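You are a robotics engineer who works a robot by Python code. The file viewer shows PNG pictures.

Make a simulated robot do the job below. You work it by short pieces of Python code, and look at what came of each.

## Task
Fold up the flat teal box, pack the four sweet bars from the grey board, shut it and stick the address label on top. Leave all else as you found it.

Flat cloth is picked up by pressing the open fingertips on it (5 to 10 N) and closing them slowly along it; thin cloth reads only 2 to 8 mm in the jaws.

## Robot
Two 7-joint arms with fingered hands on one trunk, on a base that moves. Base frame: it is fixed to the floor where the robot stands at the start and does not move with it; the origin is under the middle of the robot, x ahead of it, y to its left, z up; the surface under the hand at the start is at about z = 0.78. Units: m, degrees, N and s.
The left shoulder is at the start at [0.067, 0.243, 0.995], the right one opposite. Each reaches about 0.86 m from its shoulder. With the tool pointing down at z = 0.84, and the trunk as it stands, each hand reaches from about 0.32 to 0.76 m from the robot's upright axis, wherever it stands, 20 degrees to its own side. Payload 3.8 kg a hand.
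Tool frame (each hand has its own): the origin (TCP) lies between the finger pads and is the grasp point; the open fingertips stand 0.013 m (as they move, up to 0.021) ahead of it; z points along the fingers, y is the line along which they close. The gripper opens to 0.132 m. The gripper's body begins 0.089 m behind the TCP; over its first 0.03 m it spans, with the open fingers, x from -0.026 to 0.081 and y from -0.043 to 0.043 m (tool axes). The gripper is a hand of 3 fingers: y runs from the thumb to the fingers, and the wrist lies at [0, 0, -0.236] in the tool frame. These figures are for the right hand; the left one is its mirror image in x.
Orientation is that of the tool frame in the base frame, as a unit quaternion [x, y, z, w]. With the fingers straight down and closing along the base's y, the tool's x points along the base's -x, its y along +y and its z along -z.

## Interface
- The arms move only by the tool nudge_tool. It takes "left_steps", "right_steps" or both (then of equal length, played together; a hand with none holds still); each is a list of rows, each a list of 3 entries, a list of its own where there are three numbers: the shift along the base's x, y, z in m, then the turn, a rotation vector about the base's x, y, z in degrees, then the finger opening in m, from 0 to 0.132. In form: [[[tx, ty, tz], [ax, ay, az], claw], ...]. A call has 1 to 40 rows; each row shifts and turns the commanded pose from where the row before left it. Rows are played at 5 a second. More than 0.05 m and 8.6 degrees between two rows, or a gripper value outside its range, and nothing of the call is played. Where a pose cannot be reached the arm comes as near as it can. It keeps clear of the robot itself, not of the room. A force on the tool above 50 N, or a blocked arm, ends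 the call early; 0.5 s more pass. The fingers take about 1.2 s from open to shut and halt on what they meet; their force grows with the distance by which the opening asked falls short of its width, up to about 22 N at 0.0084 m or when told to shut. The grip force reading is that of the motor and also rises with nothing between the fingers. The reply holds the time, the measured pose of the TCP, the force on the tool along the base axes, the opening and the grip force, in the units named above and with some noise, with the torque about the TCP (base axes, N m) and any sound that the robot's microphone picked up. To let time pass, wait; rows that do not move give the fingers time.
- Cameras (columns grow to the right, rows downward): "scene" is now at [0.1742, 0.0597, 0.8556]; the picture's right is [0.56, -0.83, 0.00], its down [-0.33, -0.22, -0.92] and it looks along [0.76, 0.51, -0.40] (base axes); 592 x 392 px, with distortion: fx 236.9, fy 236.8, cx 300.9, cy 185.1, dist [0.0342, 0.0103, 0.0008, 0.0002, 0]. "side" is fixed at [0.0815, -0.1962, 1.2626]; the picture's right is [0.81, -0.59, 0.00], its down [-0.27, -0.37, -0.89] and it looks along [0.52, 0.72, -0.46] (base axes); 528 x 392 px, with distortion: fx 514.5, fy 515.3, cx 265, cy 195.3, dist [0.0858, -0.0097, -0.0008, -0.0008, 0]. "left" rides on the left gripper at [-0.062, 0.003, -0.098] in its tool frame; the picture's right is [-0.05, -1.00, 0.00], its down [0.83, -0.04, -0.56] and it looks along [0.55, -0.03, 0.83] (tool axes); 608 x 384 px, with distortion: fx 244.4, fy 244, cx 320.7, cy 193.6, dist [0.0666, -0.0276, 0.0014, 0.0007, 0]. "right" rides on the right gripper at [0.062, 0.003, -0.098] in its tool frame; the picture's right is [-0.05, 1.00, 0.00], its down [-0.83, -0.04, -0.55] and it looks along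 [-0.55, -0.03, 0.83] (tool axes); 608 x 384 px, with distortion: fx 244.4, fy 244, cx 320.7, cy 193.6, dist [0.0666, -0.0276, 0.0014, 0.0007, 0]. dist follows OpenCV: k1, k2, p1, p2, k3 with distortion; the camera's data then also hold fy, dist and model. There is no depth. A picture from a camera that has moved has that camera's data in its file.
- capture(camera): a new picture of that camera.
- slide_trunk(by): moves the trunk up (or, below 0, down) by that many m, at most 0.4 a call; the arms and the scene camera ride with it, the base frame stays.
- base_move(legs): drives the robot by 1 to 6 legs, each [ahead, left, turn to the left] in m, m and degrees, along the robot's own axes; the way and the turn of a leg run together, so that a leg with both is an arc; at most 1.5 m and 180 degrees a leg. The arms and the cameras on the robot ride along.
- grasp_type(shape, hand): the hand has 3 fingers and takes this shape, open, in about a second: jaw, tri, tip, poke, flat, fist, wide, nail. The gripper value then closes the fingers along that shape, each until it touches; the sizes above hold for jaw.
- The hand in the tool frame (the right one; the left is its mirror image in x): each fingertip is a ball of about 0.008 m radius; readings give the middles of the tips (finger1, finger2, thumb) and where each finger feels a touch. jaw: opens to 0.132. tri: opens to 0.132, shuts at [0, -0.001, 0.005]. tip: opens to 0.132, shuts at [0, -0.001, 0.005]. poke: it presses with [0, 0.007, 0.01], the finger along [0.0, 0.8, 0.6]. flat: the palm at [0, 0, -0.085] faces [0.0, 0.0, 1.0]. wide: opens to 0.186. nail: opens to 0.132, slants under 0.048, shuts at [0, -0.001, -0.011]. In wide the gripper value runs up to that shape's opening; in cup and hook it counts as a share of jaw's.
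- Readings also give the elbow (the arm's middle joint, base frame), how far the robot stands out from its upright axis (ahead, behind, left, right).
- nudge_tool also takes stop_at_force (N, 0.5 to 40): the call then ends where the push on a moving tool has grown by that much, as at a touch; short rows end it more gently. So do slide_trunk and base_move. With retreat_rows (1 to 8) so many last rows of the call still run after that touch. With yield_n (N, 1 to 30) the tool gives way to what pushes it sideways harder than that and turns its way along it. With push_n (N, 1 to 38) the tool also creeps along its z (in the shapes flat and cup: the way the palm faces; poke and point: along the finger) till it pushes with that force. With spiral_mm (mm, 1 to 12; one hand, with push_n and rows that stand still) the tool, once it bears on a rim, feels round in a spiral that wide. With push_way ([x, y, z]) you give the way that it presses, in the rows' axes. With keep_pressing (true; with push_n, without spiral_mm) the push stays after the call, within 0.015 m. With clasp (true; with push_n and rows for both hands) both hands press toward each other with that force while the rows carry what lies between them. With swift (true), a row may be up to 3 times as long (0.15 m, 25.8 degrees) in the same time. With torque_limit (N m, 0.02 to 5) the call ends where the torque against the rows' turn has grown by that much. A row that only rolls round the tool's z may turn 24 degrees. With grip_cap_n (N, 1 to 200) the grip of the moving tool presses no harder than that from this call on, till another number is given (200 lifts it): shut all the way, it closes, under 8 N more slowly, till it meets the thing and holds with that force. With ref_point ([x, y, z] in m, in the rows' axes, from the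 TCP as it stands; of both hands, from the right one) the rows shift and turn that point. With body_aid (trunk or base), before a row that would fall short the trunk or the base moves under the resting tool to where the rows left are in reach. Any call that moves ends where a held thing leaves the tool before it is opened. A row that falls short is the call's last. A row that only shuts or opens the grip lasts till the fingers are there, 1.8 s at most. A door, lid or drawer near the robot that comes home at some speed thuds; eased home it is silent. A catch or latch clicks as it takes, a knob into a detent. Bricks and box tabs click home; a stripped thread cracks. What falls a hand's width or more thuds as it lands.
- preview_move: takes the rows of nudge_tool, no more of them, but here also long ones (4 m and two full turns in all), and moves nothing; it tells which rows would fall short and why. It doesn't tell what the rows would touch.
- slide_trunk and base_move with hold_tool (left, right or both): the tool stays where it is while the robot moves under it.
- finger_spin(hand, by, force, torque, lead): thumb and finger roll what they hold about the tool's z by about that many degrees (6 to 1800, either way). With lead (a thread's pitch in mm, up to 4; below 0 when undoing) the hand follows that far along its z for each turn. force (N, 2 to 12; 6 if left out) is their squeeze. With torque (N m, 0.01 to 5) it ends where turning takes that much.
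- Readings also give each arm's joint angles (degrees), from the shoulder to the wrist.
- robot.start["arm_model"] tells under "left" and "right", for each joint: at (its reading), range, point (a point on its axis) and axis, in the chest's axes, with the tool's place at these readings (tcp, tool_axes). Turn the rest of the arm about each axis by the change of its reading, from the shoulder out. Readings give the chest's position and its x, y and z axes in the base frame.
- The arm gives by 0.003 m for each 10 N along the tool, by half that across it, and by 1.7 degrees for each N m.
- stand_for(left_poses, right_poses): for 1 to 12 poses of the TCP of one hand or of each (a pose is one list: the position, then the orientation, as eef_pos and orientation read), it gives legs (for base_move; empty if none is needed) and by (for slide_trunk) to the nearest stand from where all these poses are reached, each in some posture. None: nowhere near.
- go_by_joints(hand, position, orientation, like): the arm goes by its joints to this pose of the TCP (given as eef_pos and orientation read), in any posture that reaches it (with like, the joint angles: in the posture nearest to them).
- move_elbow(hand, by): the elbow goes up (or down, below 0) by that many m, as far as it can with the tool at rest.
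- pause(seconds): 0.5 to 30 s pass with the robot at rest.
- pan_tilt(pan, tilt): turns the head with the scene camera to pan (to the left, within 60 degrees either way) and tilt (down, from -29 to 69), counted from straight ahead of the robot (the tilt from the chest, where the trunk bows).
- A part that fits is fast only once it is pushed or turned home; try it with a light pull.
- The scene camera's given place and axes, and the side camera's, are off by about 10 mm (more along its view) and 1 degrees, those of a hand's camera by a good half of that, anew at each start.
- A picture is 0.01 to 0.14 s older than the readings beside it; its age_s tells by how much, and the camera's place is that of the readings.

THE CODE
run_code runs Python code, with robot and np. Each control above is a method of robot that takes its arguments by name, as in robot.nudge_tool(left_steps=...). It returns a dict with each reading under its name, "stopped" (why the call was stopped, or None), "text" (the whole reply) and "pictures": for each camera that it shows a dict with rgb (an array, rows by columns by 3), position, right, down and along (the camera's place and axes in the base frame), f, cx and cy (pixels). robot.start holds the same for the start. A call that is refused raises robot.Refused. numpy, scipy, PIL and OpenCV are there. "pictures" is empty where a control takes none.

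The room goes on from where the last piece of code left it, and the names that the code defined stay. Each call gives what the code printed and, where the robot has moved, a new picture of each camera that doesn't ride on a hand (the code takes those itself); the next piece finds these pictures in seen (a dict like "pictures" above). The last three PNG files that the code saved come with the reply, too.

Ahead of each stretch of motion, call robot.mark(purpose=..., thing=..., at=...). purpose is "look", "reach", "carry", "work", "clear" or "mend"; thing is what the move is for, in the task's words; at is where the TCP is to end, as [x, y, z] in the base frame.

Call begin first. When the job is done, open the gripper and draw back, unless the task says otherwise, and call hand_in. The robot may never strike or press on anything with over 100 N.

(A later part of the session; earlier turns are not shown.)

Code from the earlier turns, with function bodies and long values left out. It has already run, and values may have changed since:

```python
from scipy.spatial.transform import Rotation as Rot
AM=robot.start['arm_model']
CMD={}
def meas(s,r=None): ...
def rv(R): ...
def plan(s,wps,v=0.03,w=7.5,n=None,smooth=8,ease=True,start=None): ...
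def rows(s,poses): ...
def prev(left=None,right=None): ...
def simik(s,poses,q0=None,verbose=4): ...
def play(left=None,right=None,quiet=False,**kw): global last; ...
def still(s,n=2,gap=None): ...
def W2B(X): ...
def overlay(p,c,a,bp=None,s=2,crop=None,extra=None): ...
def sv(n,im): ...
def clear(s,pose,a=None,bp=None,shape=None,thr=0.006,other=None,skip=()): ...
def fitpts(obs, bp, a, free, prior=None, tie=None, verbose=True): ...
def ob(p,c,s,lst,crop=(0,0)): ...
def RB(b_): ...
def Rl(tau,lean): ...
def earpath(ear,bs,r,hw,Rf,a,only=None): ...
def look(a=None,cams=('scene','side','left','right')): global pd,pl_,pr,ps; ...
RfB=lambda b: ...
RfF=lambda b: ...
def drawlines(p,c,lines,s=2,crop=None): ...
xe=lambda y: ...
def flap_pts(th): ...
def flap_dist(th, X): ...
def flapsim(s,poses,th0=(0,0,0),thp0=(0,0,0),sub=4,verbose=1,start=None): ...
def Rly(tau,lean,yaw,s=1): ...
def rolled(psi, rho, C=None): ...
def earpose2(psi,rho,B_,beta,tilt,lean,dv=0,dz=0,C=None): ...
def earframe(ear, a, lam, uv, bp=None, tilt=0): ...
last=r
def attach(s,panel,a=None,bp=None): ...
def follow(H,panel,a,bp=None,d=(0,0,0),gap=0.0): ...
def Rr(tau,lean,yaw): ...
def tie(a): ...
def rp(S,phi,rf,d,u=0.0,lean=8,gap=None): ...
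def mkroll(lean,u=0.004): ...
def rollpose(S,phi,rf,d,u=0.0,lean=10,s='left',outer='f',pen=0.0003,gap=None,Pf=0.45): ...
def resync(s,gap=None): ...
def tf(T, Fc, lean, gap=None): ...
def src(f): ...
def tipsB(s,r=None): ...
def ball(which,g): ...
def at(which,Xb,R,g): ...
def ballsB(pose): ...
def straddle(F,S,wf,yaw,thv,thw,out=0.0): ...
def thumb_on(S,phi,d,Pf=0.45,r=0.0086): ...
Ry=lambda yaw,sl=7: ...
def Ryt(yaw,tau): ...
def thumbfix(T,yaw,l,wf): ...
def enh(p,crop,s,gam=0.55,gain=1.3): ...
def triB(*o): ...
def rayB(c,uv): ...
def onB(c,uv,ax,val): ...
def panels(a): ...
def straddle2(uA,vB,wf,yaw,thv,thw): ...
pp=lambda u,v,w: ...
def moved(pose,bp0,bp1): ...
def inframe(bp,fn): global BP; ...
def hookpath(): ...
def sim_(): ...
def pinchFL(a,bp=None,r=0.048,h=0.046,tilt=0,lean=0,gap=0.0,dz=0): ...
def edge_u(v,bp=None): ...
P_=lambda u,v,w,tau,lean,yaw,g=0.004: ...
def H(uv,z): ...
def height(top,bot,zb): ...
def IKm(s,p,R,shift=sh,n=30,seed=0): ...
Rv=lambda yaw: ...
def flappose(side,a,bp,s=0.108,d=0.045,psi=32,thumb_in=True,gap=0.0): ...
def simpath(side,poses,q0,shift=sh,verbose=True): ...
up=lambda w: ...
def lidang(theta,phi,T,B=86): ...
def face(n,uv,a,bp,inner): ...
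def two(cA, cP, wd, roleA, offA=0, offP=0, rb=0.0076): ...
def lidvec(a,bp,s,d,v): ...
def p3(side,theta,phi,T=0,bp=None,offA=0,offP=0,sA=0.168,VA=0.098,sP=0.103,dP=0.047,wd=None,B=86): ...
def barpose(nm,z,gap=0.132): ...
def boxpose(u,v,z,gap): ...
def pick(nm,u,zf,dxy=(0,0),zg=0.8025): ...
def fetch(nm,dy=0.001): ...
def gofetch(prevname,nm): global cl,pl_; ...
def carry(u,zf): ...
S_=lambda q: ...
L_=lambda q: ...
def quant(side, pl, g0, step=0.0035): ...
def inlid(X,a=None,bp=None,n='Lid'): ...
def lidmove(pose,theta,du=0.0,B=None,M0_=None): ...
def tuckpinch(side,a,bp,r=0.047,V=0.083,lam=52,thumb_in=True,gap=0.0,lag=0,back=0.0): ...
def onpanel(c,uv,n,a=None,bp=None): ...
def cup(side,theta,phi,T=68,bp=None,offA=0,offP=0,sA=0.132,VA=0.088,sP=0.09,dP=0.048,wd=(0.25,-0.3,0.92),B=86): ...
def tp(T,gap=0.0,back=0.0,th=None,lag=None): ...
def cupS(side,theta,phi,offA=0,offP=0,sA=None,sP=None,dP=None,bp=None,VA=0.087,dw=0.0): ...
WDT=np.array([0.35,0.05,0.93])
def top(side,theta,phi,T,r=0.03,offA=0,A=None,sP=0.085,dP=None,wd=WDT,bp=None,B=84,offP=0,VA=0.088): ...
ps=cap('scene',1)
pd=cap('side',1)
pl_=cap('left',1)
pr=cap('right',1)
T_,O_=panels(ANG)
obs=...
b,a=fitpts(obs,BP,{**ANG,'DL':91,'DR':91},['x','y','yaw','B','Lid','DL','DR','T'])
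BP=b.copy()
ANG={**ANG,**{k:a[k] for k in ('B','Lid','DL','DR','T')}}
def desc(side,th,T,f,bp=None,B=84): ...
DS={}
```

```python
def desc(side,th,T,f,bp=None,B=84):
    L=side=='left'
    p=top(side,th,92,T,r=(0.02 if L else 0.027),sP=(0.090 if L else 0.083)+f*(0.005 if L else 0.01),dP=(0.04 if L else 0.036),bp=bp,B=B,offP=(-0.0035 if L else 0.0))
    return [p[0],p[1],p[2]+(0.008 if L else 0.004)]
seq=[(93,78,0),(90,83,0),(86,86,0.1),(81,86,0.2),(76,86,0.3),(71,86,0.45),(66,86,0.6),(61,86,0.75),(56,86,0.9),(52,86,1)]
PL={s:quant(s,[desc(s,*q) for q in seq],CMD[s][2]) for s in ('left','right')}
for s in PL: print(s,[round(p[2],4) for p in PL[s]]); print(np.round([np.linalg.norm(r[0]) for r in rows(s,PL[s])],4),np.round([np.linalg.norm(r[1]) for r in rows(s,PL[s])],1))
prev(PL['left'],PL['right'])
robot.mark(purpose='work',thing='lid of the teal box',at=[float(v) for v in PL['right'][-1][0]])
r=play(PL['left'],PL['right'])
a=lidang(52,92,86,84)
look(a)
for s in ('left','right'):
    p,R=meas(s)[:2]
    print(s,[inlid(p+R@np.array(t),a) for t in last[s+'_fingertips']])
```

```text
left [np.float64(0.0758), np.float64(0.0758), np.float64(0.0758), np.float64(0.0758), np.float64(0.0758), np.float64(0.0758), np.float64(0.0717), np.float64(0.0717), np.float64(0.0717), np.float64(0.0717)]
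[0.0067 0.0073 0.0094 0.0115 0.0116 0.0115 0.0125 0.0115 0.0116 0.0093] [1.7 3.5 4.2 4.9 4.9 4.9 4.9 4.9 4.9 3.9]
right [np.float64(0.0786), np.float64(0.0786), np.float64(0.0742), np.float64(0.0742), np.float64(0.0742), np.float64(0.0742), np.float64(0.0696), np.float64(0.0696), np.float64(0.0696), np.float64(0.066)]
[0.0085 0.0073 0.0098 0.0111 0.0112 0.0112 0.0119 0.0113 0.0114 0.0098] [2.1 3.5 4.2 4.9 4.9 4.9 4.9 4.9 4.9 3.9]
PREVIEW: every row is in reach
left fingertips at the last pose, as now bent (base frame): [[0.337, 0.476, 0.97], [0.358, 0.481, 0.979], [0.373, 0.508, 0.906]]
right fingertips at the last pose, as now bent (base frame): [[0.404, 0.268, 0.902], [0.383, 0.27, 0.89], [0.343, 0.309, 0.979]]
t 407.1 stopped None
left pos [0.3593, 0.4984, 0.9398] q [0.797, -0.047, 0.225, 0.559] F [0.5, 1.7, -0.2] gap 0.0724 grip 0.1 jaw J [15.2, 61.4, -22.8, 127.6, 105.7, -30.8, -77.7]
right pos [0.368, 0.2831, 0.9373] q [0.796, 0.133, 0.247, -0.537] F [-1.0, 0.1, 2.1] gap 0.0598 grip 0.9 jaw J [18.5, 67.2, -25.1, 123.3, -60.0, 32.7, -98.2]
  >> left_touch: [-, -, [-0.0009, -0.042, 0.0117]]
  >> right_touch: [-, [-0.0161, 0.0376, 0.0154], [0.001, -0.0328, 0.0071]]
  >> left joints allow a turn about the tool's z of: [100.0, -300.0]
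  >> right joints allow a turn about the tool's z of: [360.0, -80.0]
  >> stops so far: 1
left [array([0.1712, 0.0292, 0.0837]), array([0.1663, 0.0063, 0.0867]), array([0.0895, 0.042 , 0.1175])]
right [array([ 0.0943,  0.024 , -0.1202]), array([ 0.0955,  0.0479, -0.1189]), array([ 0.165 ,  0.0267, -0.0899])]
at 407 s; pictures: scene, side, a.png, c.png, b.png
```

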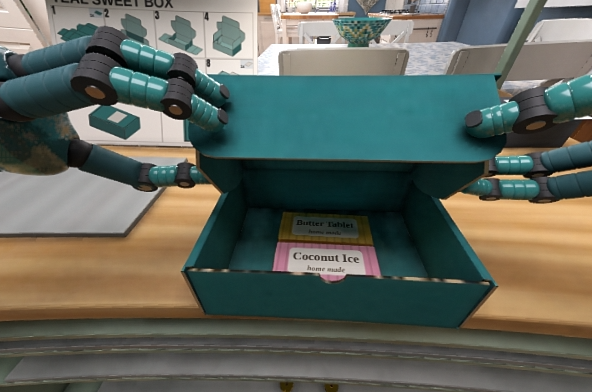

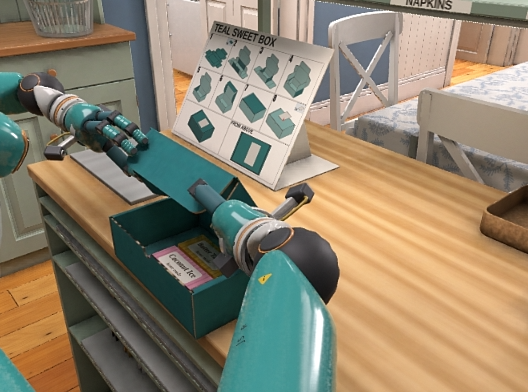

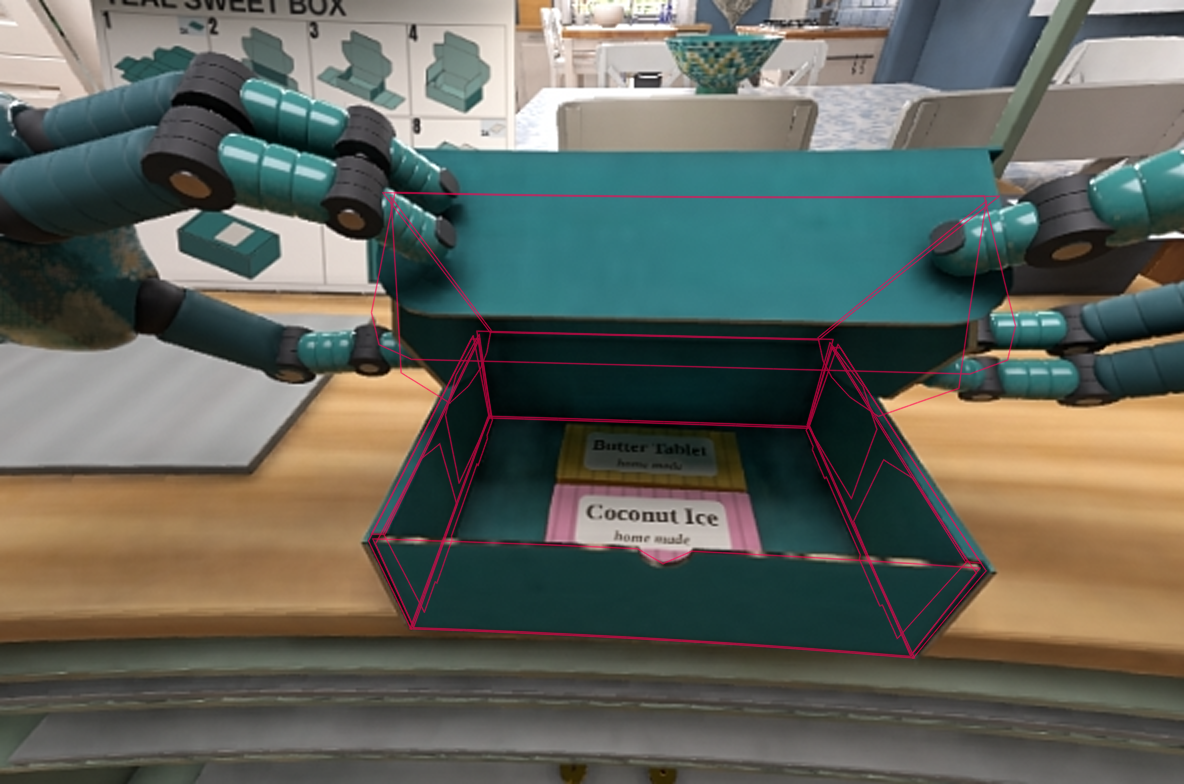

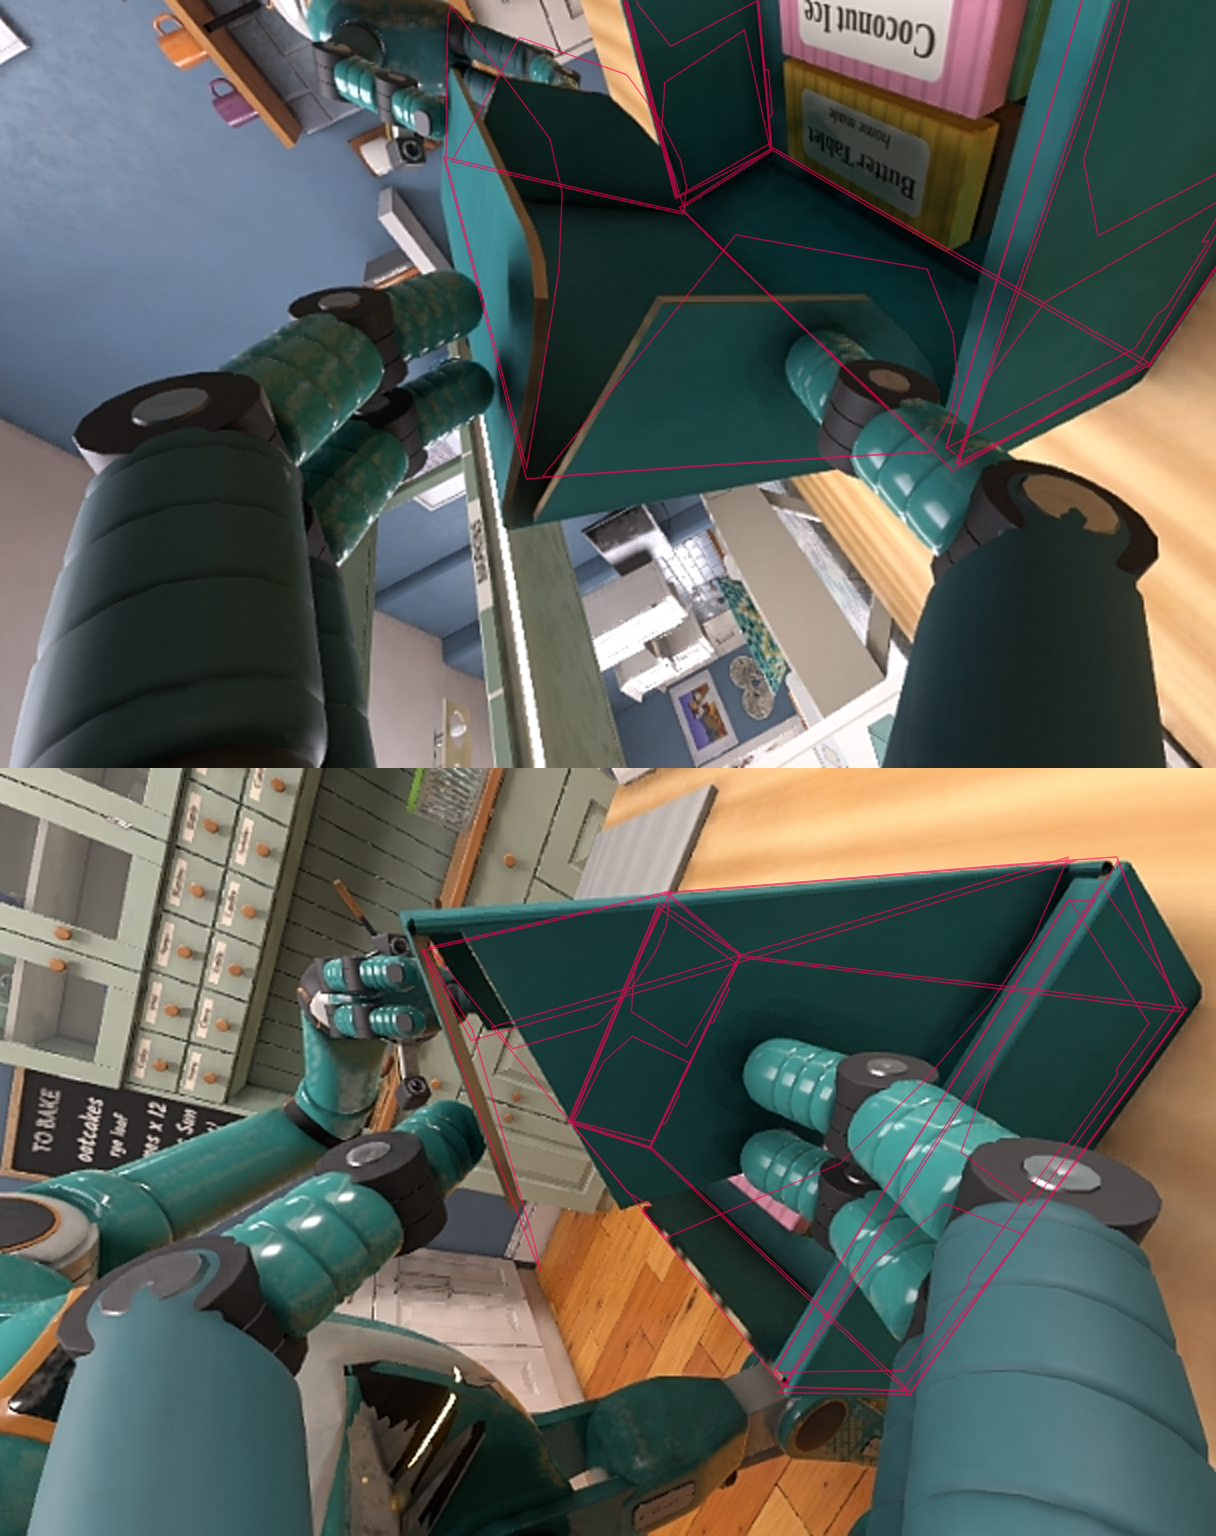

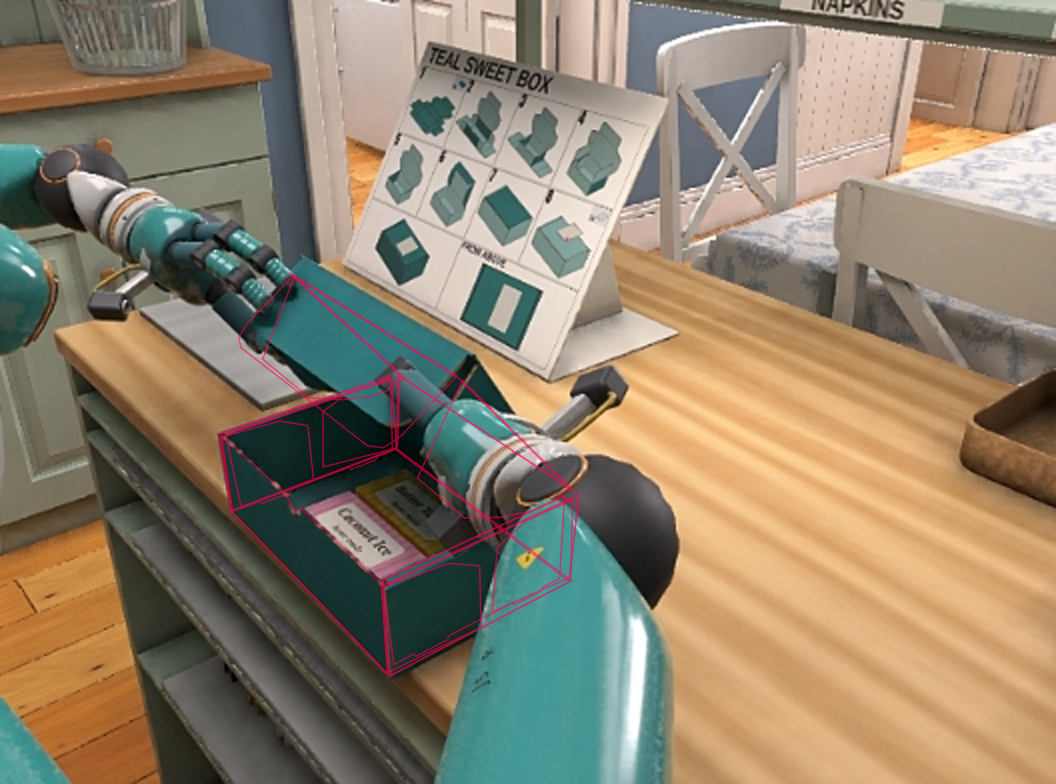

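```python
sv('a.png',enh(ps,(160,50,540,340),3.2))
sv('b.png',enh(pl_,(200,20,560,300),3.2))
sv('c.png',enh(pr,(180,30,608,330),2.8))
```

```text
at 407 s; pictures: a.png, b.png, c.png
```

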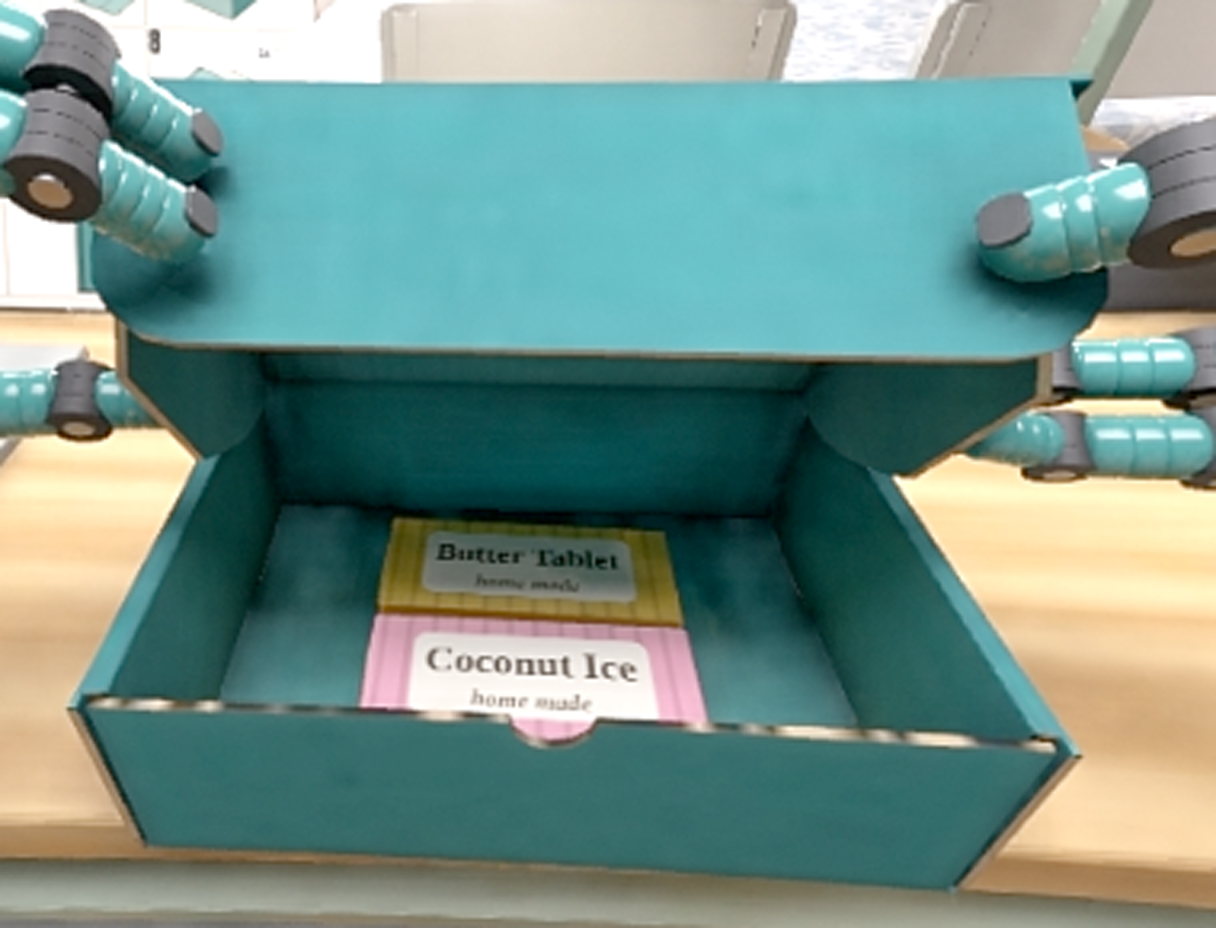

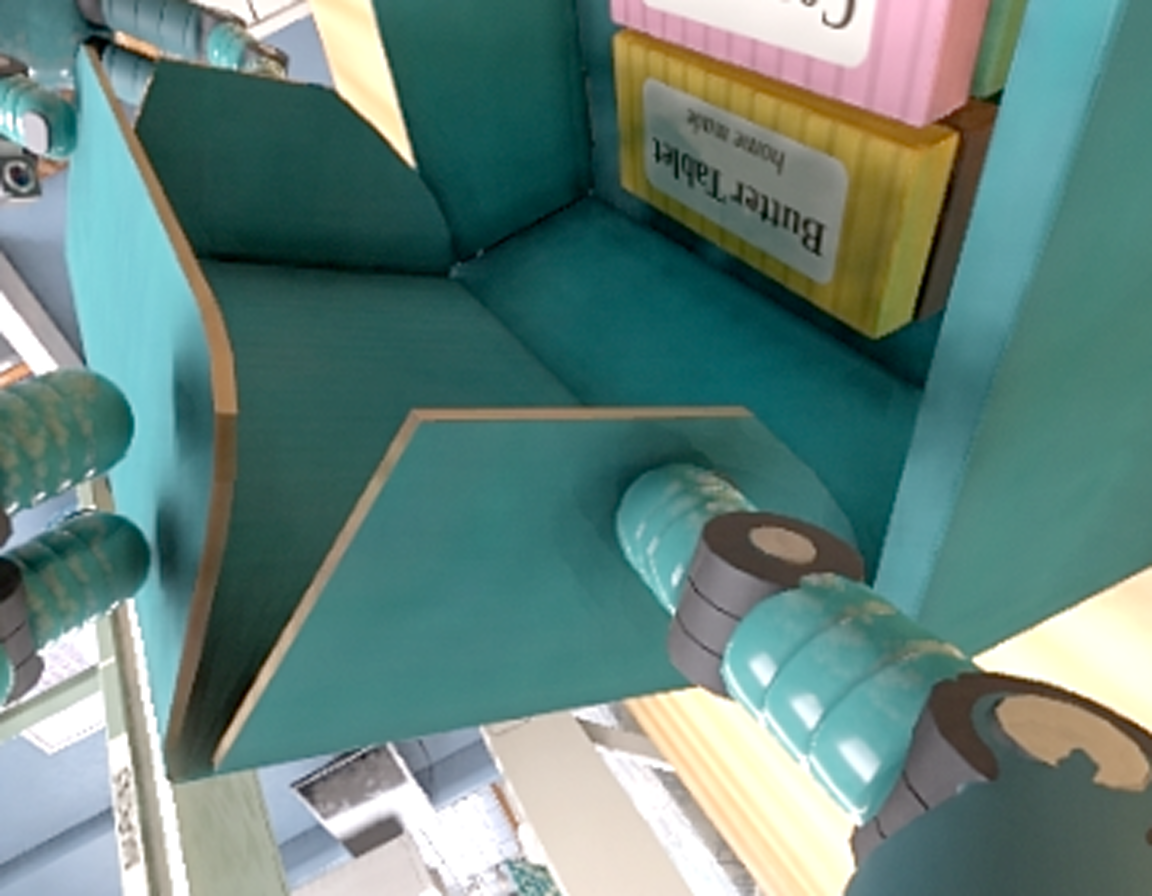

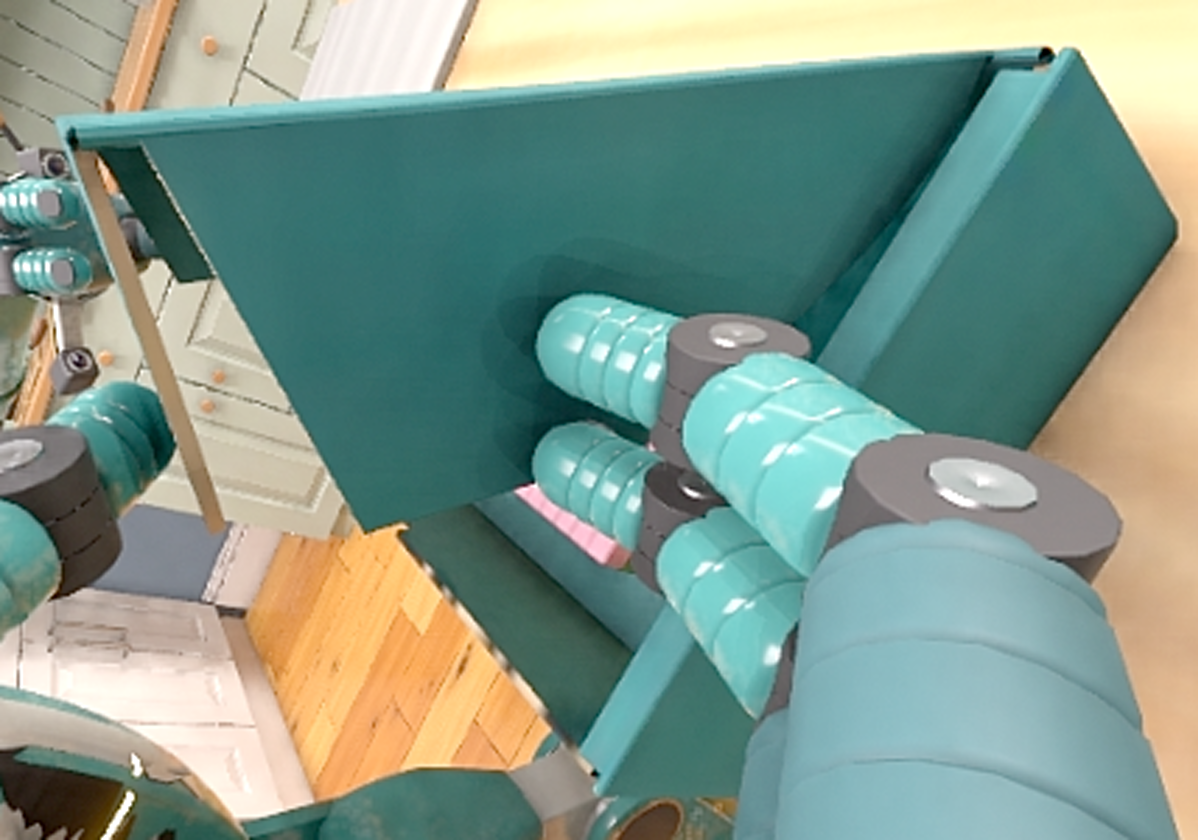

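```python
obs=ob(ps,'scene',3.2,[('F',(-0.1527,0.121),(82,700)),('F',(-0.1527,-0.121),(1056,748)),('F',(-0.079,0.121),(143,842)),('F',(-0.079,-0.121),(955,888)),
  ('Lid',(0.3071,-0.112),(1088,84)),
  ('DL',(0.2782,0.1762),(122,372)),('DL',(0.2209,0.177),(198,456)),('DR',(0.2782,-0.1762),(1042,398)),('DR',(0.2209,-0.177),(908,474)),
  ('T',(0.375,0.09),(165,346)),('T',(0.375,-0.09),(1020,358))],crop=(160,50))
obs+=ob(pl_,'left',3.2,[('DL',(0.2782,0.1762),(416,415)),('DL',(0.2209,0.177),(747,412)),('DL',(0.303,0.112),(219,762)),('DR',(0.2782,-0.1762),(157,62)),('DR',(0.2209,-0.177),(330,88)),('T',(0.3071,0.108),(175,770))],crop=(200,20))
obs+=ob(pr,'right',2.8,[('DR',(0.2782,-0.1762),(365,531)),('DR',(0.303,-0.112),(143,146)),('Lid',(0.3071,-0.112),(72,138)),('Lid',(0.1535,-0.112),(1000,62))],crop=(180,30))
b,a=fitpts(obs,BP,lidang(57,92,86,84),['x','y','yaw','B','Lid','DL','DR','T'])
print(180-a['B']-a['Lid'])
for s in ('left','right'):
    p,R=meas(s)[:2]
    print(s,[inlid(p+R@np.array(t),a,b) for t in last[s+'_fingertips']])
sv('a.png',overlay(ps,'scene',a,b,s=2)); sv('c.png',np.vstack([overlay(pl_,'left',a,b,s=2),overlay(pr,'right',a,b,s=2)]))
```

```text
bp [0.3824 0.3926 0.782  0.038 ] yaw 2.18 {'F': 90.5, 'B': 86.4, 'Lid': 34.1, 'T': 96.4, 'FR': 88.0, 'FL': 89.0, 'BR': 88.0, 'BL': 89.0, 'DR': 92.8, 'DL': 91.4, 'SR': 90.0, 'SL': 90.0, 'PR': 88.0, 'PL': 88.0, 'IR': 92.0, 'IL': 92.0}
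 resid [1.9 1.  3.  2.8 2.2 1.5 1.  2.7 0.7 2.3 0.2 3.2 7.  6.3 6.8 5.7 3.9 0.4 9.4 5.6 0.9]
59.54583677612584
left [array([0.1643, 0.0495, 0.0846]), array([0.1624, 0.0261, 0.0877]), array([0.0817, 0.0514, 0.1185])]
right [array([ 0.0884,  0.0337, -0.1192]), array([ 0.0865,  0.0575, -0.1179]), array([ 0.1582,  0.0456, -0.089 ])]
at 407 s; pictures: a.png, c.png
```

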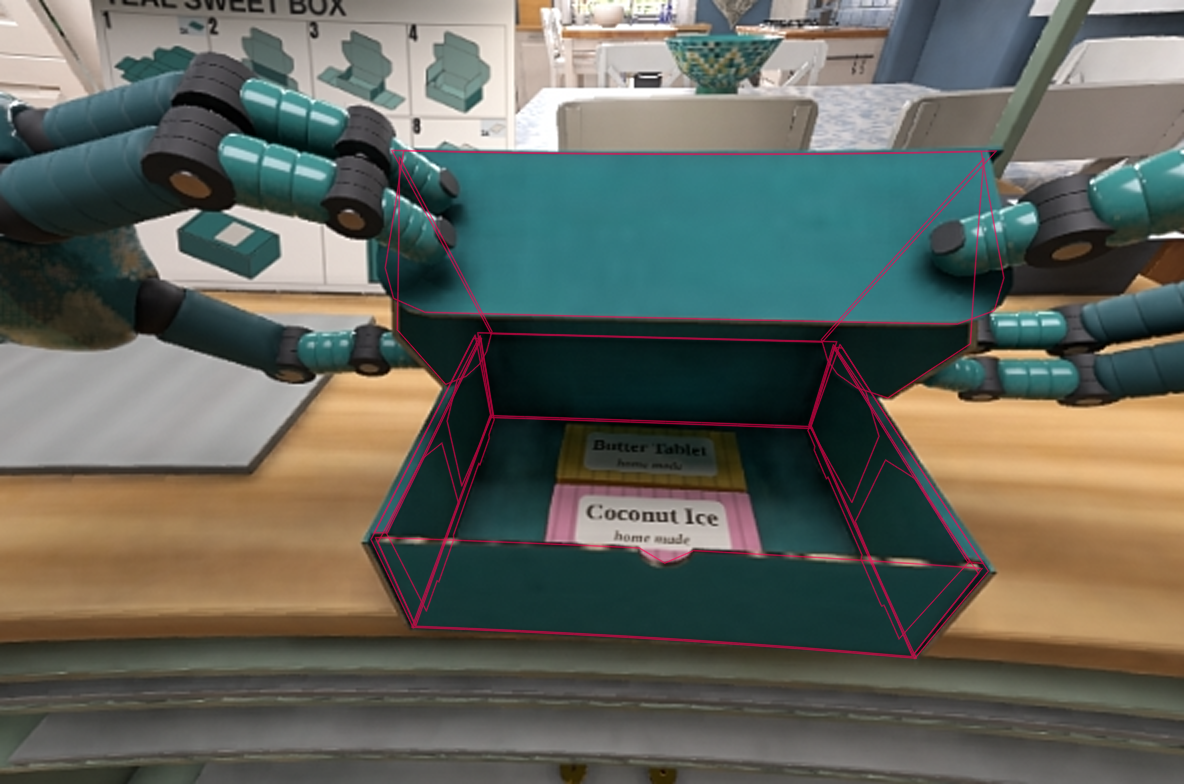

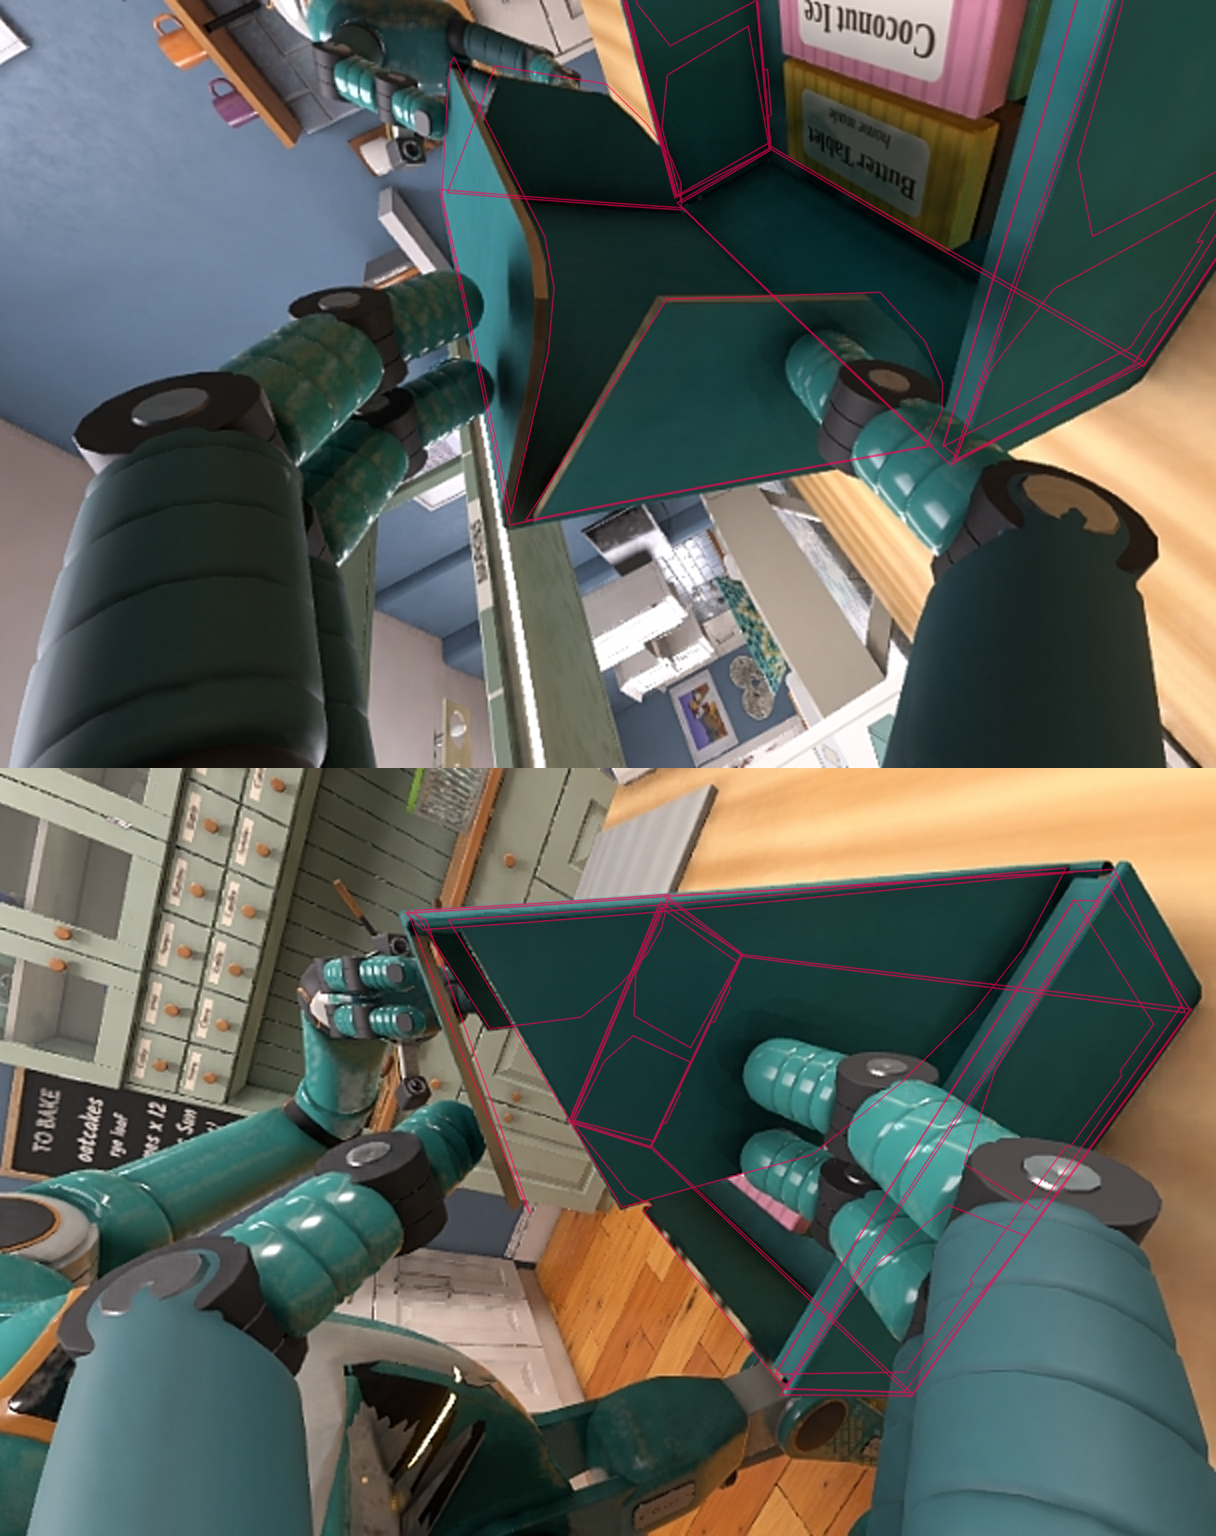

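```python
BP=b.copy(); ANG={**ANG,**{k:a[k] for k in ('B','Lid','DL','DR','T')}}
oL=[o for o in obs if o[1]=='left']; oR=[o for o in obs if o[1]=='right']; oS=[o for o in obs if o[1]=='scene']
bS,aS=fitpts(oS,BP,ANG,['x','y','yaw','B','Lid','DL','DR','T']); print(180-aS['B']-aS['Lid'])
bL,aL=fitpts(oL,BP,ANG,['x','y','z','DL']); print((bL-BP).round(4))
bR,aR=fitpts(oR,BP,ANG,['x','y','z']); print((bR-BP).round(4))
for s,bb in (('left',bL),('right',bR)):
    p,R=meas(s)[:2]
    print(s,[inlid(p+R@np.array(t),ANG,bb) for t in last[s+'_fingertips']])
    print(' cmd',[inlid(CMD[s][0]+CMD[s][1]@ball(k,CMD[s][2])) for k in ('f1','f2','th')], 'lag',(p-CMD[s][0]).round(4),np.degrees(rv(R@CMD[s][1].T)).round(1))
```

```text
bp [0.3823 0.393  0.782  0.0396] yaw 2.27 {'F': 90.5, 'B': 87.2, 'Lid': 33.4, 'T': 96.5, 'FR': 88.0, 'FL': 89.0, 'BR': 88.0, 'BL': 89.0, 'DR': 92.7, 'DL': 91.7, 'SR': 90.0, 'SL': 90.0, 'PR': 88.0, 'PL': 88.0, 'IR': 92.0, 'IL': 92.0}
 resid [1.4 0.5 2.6 3.2 1.5 0.3 0.7 1.4 1.6 0.6 1.6]
59.35169676800518
bp [0.3869 0.3913 0.7824 0.038 ] yaw 2.18 {'F': 90.5, 'B': 86.4, 'Lid': 34.1, 'T': 96.4, 'FR': 88.0, 'FL': 89.0, 'BR': 88.0, 'BL': 89.0, 'DR': 92.8, 'DL': 94.4, 'SR': 90.0, 'SL': 90.0, 'PR': 88.0, 'PL': 88.0, 'IR': 92.0, 'IL': 92.0}
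 resid [2.5 1.6 4.8 1.8 1.5 4.3]
[ 0.0045 -0.0014  0.0004  0.    ]
bp [0.3823 0.3922 0.7822 0.038 ] yaw 2.18 {'F': 90.5, 'B': 86.4, 'Lid': 34.1, 'T': 96.4, 'FR': 88.0, 'FL': 89.0, 'BR': 88.0, 'BL': 89.0, 'DR': 92.8, 'DL': 91.4, 'SR': 90.0, 'SL': 90.0, 'PR': 88.0, 'PL': 88.0, 'IR': 92.0, 'IL': 92.0}
 resid [0.5 9.8 4.8 0.3]
[-0.0001 -0.0004  0.0002  0.    ]
left [array([0.1663, 0.0535, 0.0861]), array([0.1644, 0.0301, 0.0892]), array([0.0836, 0.0555, 0.12  ])]
 cmd [array([0.1641, 0.0254, 0.0883]), array([0.1665, 0.0485, 0.085 ]), array([0.0839, 0.05  , 0.1184])] lag [-0.0001 -0.0001 -0.0016] [0.2 0.  0.2]
right [array([ 0.0881,  0.0336, -0.1187]), array([ 0.0862,  0.0575, -0.1175]), array([ 0.1579,  0.0456, -0.0886])]
 cmd [array([ 0.0841,  0.033 , -0.1206]), array([ 0.0833,  0.0563, -0.1186]), array([ 0.1594,  0.0442, -0.0866])] lag [-0.0002 -0.0018 -0.0012] [-0.1 -0.2  0.1]
at 407 s; pictures: none, as the robot has not moved
```

```python
OFFL=np.array([0.0045,-0.0014,0.0004+0.0012,0]); OFFR=np.array([0,0.001,0.001,0])
def lcup(th,A,sP,dP,T=96,bp=None,B=86.4,wd=WDT,phi=92):
    return top('left',th,phi,T,A=A,sP=sP,dP=dP,bp=(BP if bp is None else bp)+OFFL,B=B,wd=wd)
th0=59.5
WA=[(th0,(0.171,0.026,0.087),0.086,0.047),(th0,(0.172,0.008,0.086),0.088,0.044),(th0,(0.168,-0.010,0.085),0.089,0.043),(th0,(0.157,-0.021,0.083),0.090,0.042),(th0,(0.143,-0.022,0.081),0.090,0.042),(58,(0.132,-0.0175,0.079),0.090,0.042),
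    (54,(0.130,-0.0165,0.078),0.091,0.042),(49,(0.130,-0.0165,0.078),0.093,0.042),(44,(0.130,-0.0165,0.078),0.095,0.041),(40,(0.130,-0.0165,0.078),0.097,0.040)]
LW=[]
for th,A,sP,dP in WA:
    p=lcup(th,A,sP,dP); LW.append(p); aa=lidang(th,92,96 if th>55 else 75,86.4)
    print(th,p[0].round(4),Rot.from_matrix(p[1]).as_quat().round(3),round(p[2],4),[inlid(p[0]+p[1]@ball(k,p[2]),aa,BP+OFFL).round(3).tolist() for k in ('f1','f2','th')],clear('left',p,aa,BP+OFFL,thr=0.006))
    n=face('DL',(0.24,0.15),aa,BP,False)[1]; m=face('Lid',(0.24,0),aa,BP,False)[1]; print('     flap n in tool',(-n@p[1]).round(2),'lid n in tool',(-m@p[1]).round(2))
print(np.round([np.linalg.norm(r[1]) for r in rows('left',LW)],1))
simik('left',LW,verbose=1);
```

```text
59.5 [0.3683 0.4978 0.9501] [ 0.802 -0.033  0.185  0.568] 0.0764 [[0.169, 0.015, 0.088], [0.173, 0.037, 0.085], [0.086, 0.046, 0.119]] ['DL:thtip0 -2']
     flap n in tool [-0.09  0.35  0.93] lid n in tool [-0.97 -0.22 -0.05]
59.5 [0.3766 0.4976 0.9568] [0.808 0.029 0.141 0.571] 0.0803 [[0.168, -0.003, 0.088], [0.176, 0.019, 0.084], [0.088, 0.043, 0.119]] ['Lid:f2tip0 5', 'T:f2tip0 5', 'DL:thtip0 -2']
     flap n in tool [-0.14  0.35  0.92] lid n in tool [-0.93 -0.36 -0.04]
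59.5 [0.3856 0.4974 0.9605] [0.813 0.099 0.087 0.567] 0.0841 [[0.162, -0.02, 0.087], [0.173, -0.0, 0.082], [0.089, 0.042, 0.119]] ['DL:thtip0 -2']
     flap n in tool [-0.19  0.36  0.91] lid n in tool [-0.85 -0.52 -0.02]
59.5 [0.3934 0.4967 0.9595] [0.824 0.155 0.038 0.544] 0.0817 [[0.15, -0.03, 0.086], [0.164, -0.012, 0.08], [0.09, 0.041, 0.119]] ['Lid:f1tip0 6', 'T:f1tip0 6', 'DL:thtip0 -2']
     flap n in tool [-0.23  0.39  0.89] lid n in tool [-0.77 -0.63  0.04]
59.5 [0.3976 0.4957 0.9541] [ 0.839  0.19  -0.001  0.51 ] 0.0743 [[0.135, -0.03, 0.084], [0.15, -0.014, 0.078], [0.09, 0.041, 0.119]] ['Lid:f1tip0 3', 'T:f1tip0 3', 'DL:thtip0 -2']
     flap n in tool [-0.26  0.44  0.86] lid n in tool [-0.71 -0.7   0.11]
58 [0.3963 0.4945 0.9467] [ 0.858  0.197 -0.014  0.474] 0.066 [[0.124, -0.025, 0.082], [0.14, -0.01, 0.075], [0.09, 0.041, 0.119]] ['Lid:f1tip0 -1', 'T:f1mid0 3', 'DL:thtip0 -1']
     flap n in tool [-0.27  0.51  0.82] lid n in tool [-0.68 -0.71  0.18]
54 [0.3902 0.4937 0.941 ] [0.865 0.186 0.008 0.466] 0.0643 [[0.122, -0.024, 0.081], [0.138, -0.009, 0.074], [0.091, 0.041, 0.119]] ['Lid:f1tip0 -2', 'T:f1mid0 3', 'DL:thtip0 -1']
     flap n in tool [-0.27  0.53  0.8 ] lid n in tool [-0.67 -0.71  0.21]
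49 [0.3826 0.4933 0.9348] [0.867 0.171 0.038 0.467] 0.0634 [[0.122, -0.024, 0.081], [0.138, -0.009, 0.074], [0.093, 0.041, 0.119]] ['Lid:f1tip0 -2', 'T:f1mid0 3', 'DL:thtip0 -1']
     flap n in tool [-0.27  0.54  0.8 ] lid n in tool [-0.66 -0.72  0.22]
44 [0.3758 0.4931 0.9283] [0.868 0.154 0.071 0.466] 0.0618 [[0.122, -0.024, 0.081], [0.138, -0.009, 0.074], [0.095, 0.04, 0.119]] ['Lid:f1tip0 -2', 'T:f1mid0 4', 'DL:thtip0 -1']
     flap n in tool [-0.28  0.55  0.79] lid n in tool [-0.65 -0.72  0.23]
40 [0.3706 0.4928 0.9229] [0.87  0.142 0.096 0.463] 0.0602 [[0.122, -0.024, 0.081], [0.138, -0.009, 0.074], [0.097, 0.039, 0.119]] ['Lid:f1tip0 -2', 'T:f1tip 4', 'DL:thtip0 -1']
     flap n in tool [-0.28  0.56  0.78] lid n in tool [-0.64 -0.73  0.25]
[ 4.9  8.8 10.1  9.   7.4  5.   3.1  3.8  4.2  3.2]
l 0 [0.368 0.498 0.95 ] [ 19.  62. -23. 125. 109. -35. -74.] 0.0 0.0 elb [0.08 0.92 1.01] wr [0.31 0.72 1.02]
l 1 [0.377 0.498 0.957] [ 23.  64. -25. 125. 109. -34. -62.] 0.0 0.0 elb [0.1  0.92 1.02] wr [0.31 0.71 1.03]
l 2 [0.386 0.497 0.961] [ 27.  66. -27. 124. 109. -34. -50.] 0.0 0.0 elb [0.11 0.92 1.03] wr [0.33 0.71 1.04]
l 3 [0.393 0.497 0.96 ] [ 33.  68. -31. 123. 108. -35. -38.] 0.0 0.0 elb [0.13 0.92 1.05] wr [0.34 0.71 1.06]
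l 4 [0.398 0.496 0.954] [ 39.  69. -35. 122. 106. -39. -28.] 0.0 0.0 elb [0.15 0.92 1.07] wr [0.35 0.7  1.07]
l 5 [0.396 0.494 0.947] [ 43.  69. -39. 122. 103. -42. -22.] 0.0 0.0 elb [0.16 0.92 1.08] wr [0.36 0.69 1.08]
l 6 [0.39  0.494 0.941] [ 43.  70. -40. 124.  98. -40. -20.] 0.0 0.0 elb [0.16 0.92 1.08] wr [0.35 0.68 1.07]
l 7 [0.383 0.493 0.935] [ 41.  71. -40. 127.  92. -37. -19.] 0.0 0.0 elb [0.15 0.92 1.08] wr [0.33 0.68 1.07]
l 8 [0.376 0.493 0.928] [ 39.  72. -41. 130.  84. -34. -17.] 0.0 0.0 elb [0.15 0.93 1.08] wr [0.31 0.68 1.06]
l 9 [0.371 0.493 0.923] [ 37.  72. -42. 132.  77. -32. -14.] 0.0 0.0 elb [0.14 0.93 1.07] wr [0.3  0.68 1.05]
at 407 s; pictures: none, as the robot has not moved
```

```python
def rtop(th,T,sP,dP,add=0.0,r=0.045,bp=None):
    p=top('right',th,92.5,T,r=r,sP=sP,dP=dP,bp=(BP if bp is None else bp)+OFFR,B=86.4,offP=-0.0005)
    return [p[0],p[1],p[2]+add]
p=rtop(59.5,96.4,0.087,0.0455,0.006); print(p[0]-CMD['right'][0],np.degrees(rv(p[1]@CMD['right'][1].T)).round(1),p[2],CMD['right'][2])
LP=plan('left',LW[:6],v=0.02,w=7.5,smooth=0,ease=False)
LP=[[p[0],p[1],p[2]] for p in LP]+[lcup(th,(0.130,-0.0165,0.078),sP,dP) for th,sP,dP in [(54.5,0.091,0.042),(50.5,0.092,0.042),(46.5,0.094,0.041),(43,0.096,0.04),(40,0.097,0.04)]]
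for p in LP[-6:]: p[2]+=0.005
n0=len(LP)-6
RP=still('right',n0)+[rtop(58,94,0.088,0.044,0.005),rtop(54.5,87,0.089,0.041,0.005),rtop(50.5,79,0.091,0.038,0.003),rtop(46.5,72,0.093,0.036),rtop(43,66,0.095,0.035),rtop(40,62,0.096,0.035)]
for p,th in zip(RP[-6:],(58,54.5,50.5,46.5,43,40)):
    aa=lidang(th,92,70,86.4); print(th,round(p[2],4),[inlid(p[0]+p[1]@ball(k,p[2]),aa).round(3).tolist() for k in ('f1','f2','th')],clear('right',p,aa,thr=0.008,skip=('T',)))
LP=quant('left',LP,CMD['left'][2]); RP=quant('right',RP,CMD['right'][2])
for s,P_ in (('left',LP),('right',RP)): print(s,np.round([p[2] for p in P_],4),np.round([np.linalg.norm(r[0]) for r in rows(s,P_)],4),np.round([np.linalg.norm(r[1]) for r in rows(s,P_)],1))
r=prev(LP,RP)
if r['text'].startswith('every row'):
    robot.mark(purpose='work',thing='lid of the teal box',at=[float(v) for v in LP[-1][0]])
    r=play(LP,RP)
    a=lidang(40,92,70,86.4); look(a)
    for s,o in (('left',OFFL),('right',OFFR)):
        p,R=meas(s)[:2]
        print(s,[inlid(p+R@np.array(t),a,BP+o) for t in last[s+'_fingertips']])
```

```text
[-0.0005  0.0009  0.0013] [-0.6  0.7  2.4] 0.06573489969273474 0.06596534033330838
58 0.0656 [[0.087, 0.031, -0.118], [0.086, 0.054, -0.118], [0.162, 0.044, -0.086]] ['DR:f2tip0 -2']
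54.5 0.0699 [[0.088, 0.028, -0.119], [0.087, 0.051, -0.118], [0.168, 0.043, -0.086]] ['DR:f1tip0 -2']
50.5 0.0718 [[0.091, 0.025, -0.118], [0.09, 0.048, -0.118], [0.173, 0.041, -0.087]] ['DR:f1tip0 -2']
46.5 0.0717 [[0.094, 0.023, -0.118], [0.093, 0.046, -0.117], [0.176, 0.038, -0.087]] ['DR:f1tip0 -3']
43 0.0736 [[0.096, 0.022, -0.118], [0.095, 0.045, -0.117], [0.18, 0.036, -0.087]] ['DR:f2tip0 -3']
40 0.075 [[0.097, 0.022, -0.118], [0.096, 0.045, -0.117], [0.183, 0.034, -0.087]] ['DR:f2tip0 -3']
left [0.0771 0.0771 0.0824 0.0824 0.0824 0.0758 0.071  0.071  0.071  0.0672 0.0672 0.0672] [0.0143 0.0072 0.0069 0.0057 0.0058 0.006  0.0086 0.0068 0.0077 0.0082 0.0059 0.0059] [6.3 6.5 6.5 6.4 6.5 6.4 6.2 2.7 3.4 3.3 2.8 2.4]
right [0.066  0.066  0.066  0.066  0.066  0.066  0.066  0.0699 0.0699 0.0699 0.0736 0.0736] [0.     0.     0.     0.     0.     0.     0.0029 0.0058 0.0066 0.0072 0.0068 0.0064] [0.  0.  0.  0.  0.  0.  3.3 4.9 4.6 3.7 2.6 1.9]
PREVIEW: every row is in reach
left fingertips at the last pose, as now bent (base frame): [[0.368, 0.461, 0.956], [0.39, 0.469, 0.957], [0.365, 0.512, 0.883]]
right fingertips at the last pose, as now bent (base frame): [[0.375, 0.277, 0.906], [0.361, 0.278, 0.886], [0.311, 0.3, 0.942]]
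t 410.0 stopped None
left pos [0.371, 0.4913, 0.9226] q [0.869, 0.143, 0.096, 0.464] F [0.6, 2.1, 1.2] gap 0.0673 grip 0.1 jaw J [37.0, 71.8, -42.1, 131.9, 77.0, -32.0, -13.9]
right pos [0.3401, 0.2816, 0.9164] q [0.727, 0.248, 0.354, -0.534] F [0.5, -2.5, -0.1] gap 0.0699 grip 6.9 jaw J [6.4, 55.5, -16.8, 121.2, -58.0, 40.2, -128.4]
  >> left_touch: [[-0.0159, 0.0423, 0.0072], -, [-0.0027, -0.0359, 0.0091]]
  >> right_touch: [[0.0155, 0.047, 0.0136], [-0.0071, 0.0444, 0.0136], [-0.0031, -0.0363, 0.0068]]
  >> left joints allow a turn about the tool's z of: [330.0, -200.0]
  >> right joints allow a turn about the tool's z of: [360.0, -50.0]
  >> stops so far: 1
left [array([ 0.1417, -0.0148,  0.0684]), array([ 0.1209, -0.0247,  0.0784]), array([0.0965, 0.0412, 0.1203])]
right [array([ 0.0948,  0.0246, -0.121 ]), array([ 0.0957,  0.0484, -0.1191]), array([ 0.1774,  0.037 , -0.0923])]
at 410 s; pictures: scene, side, a.png, c.png, b.png
```

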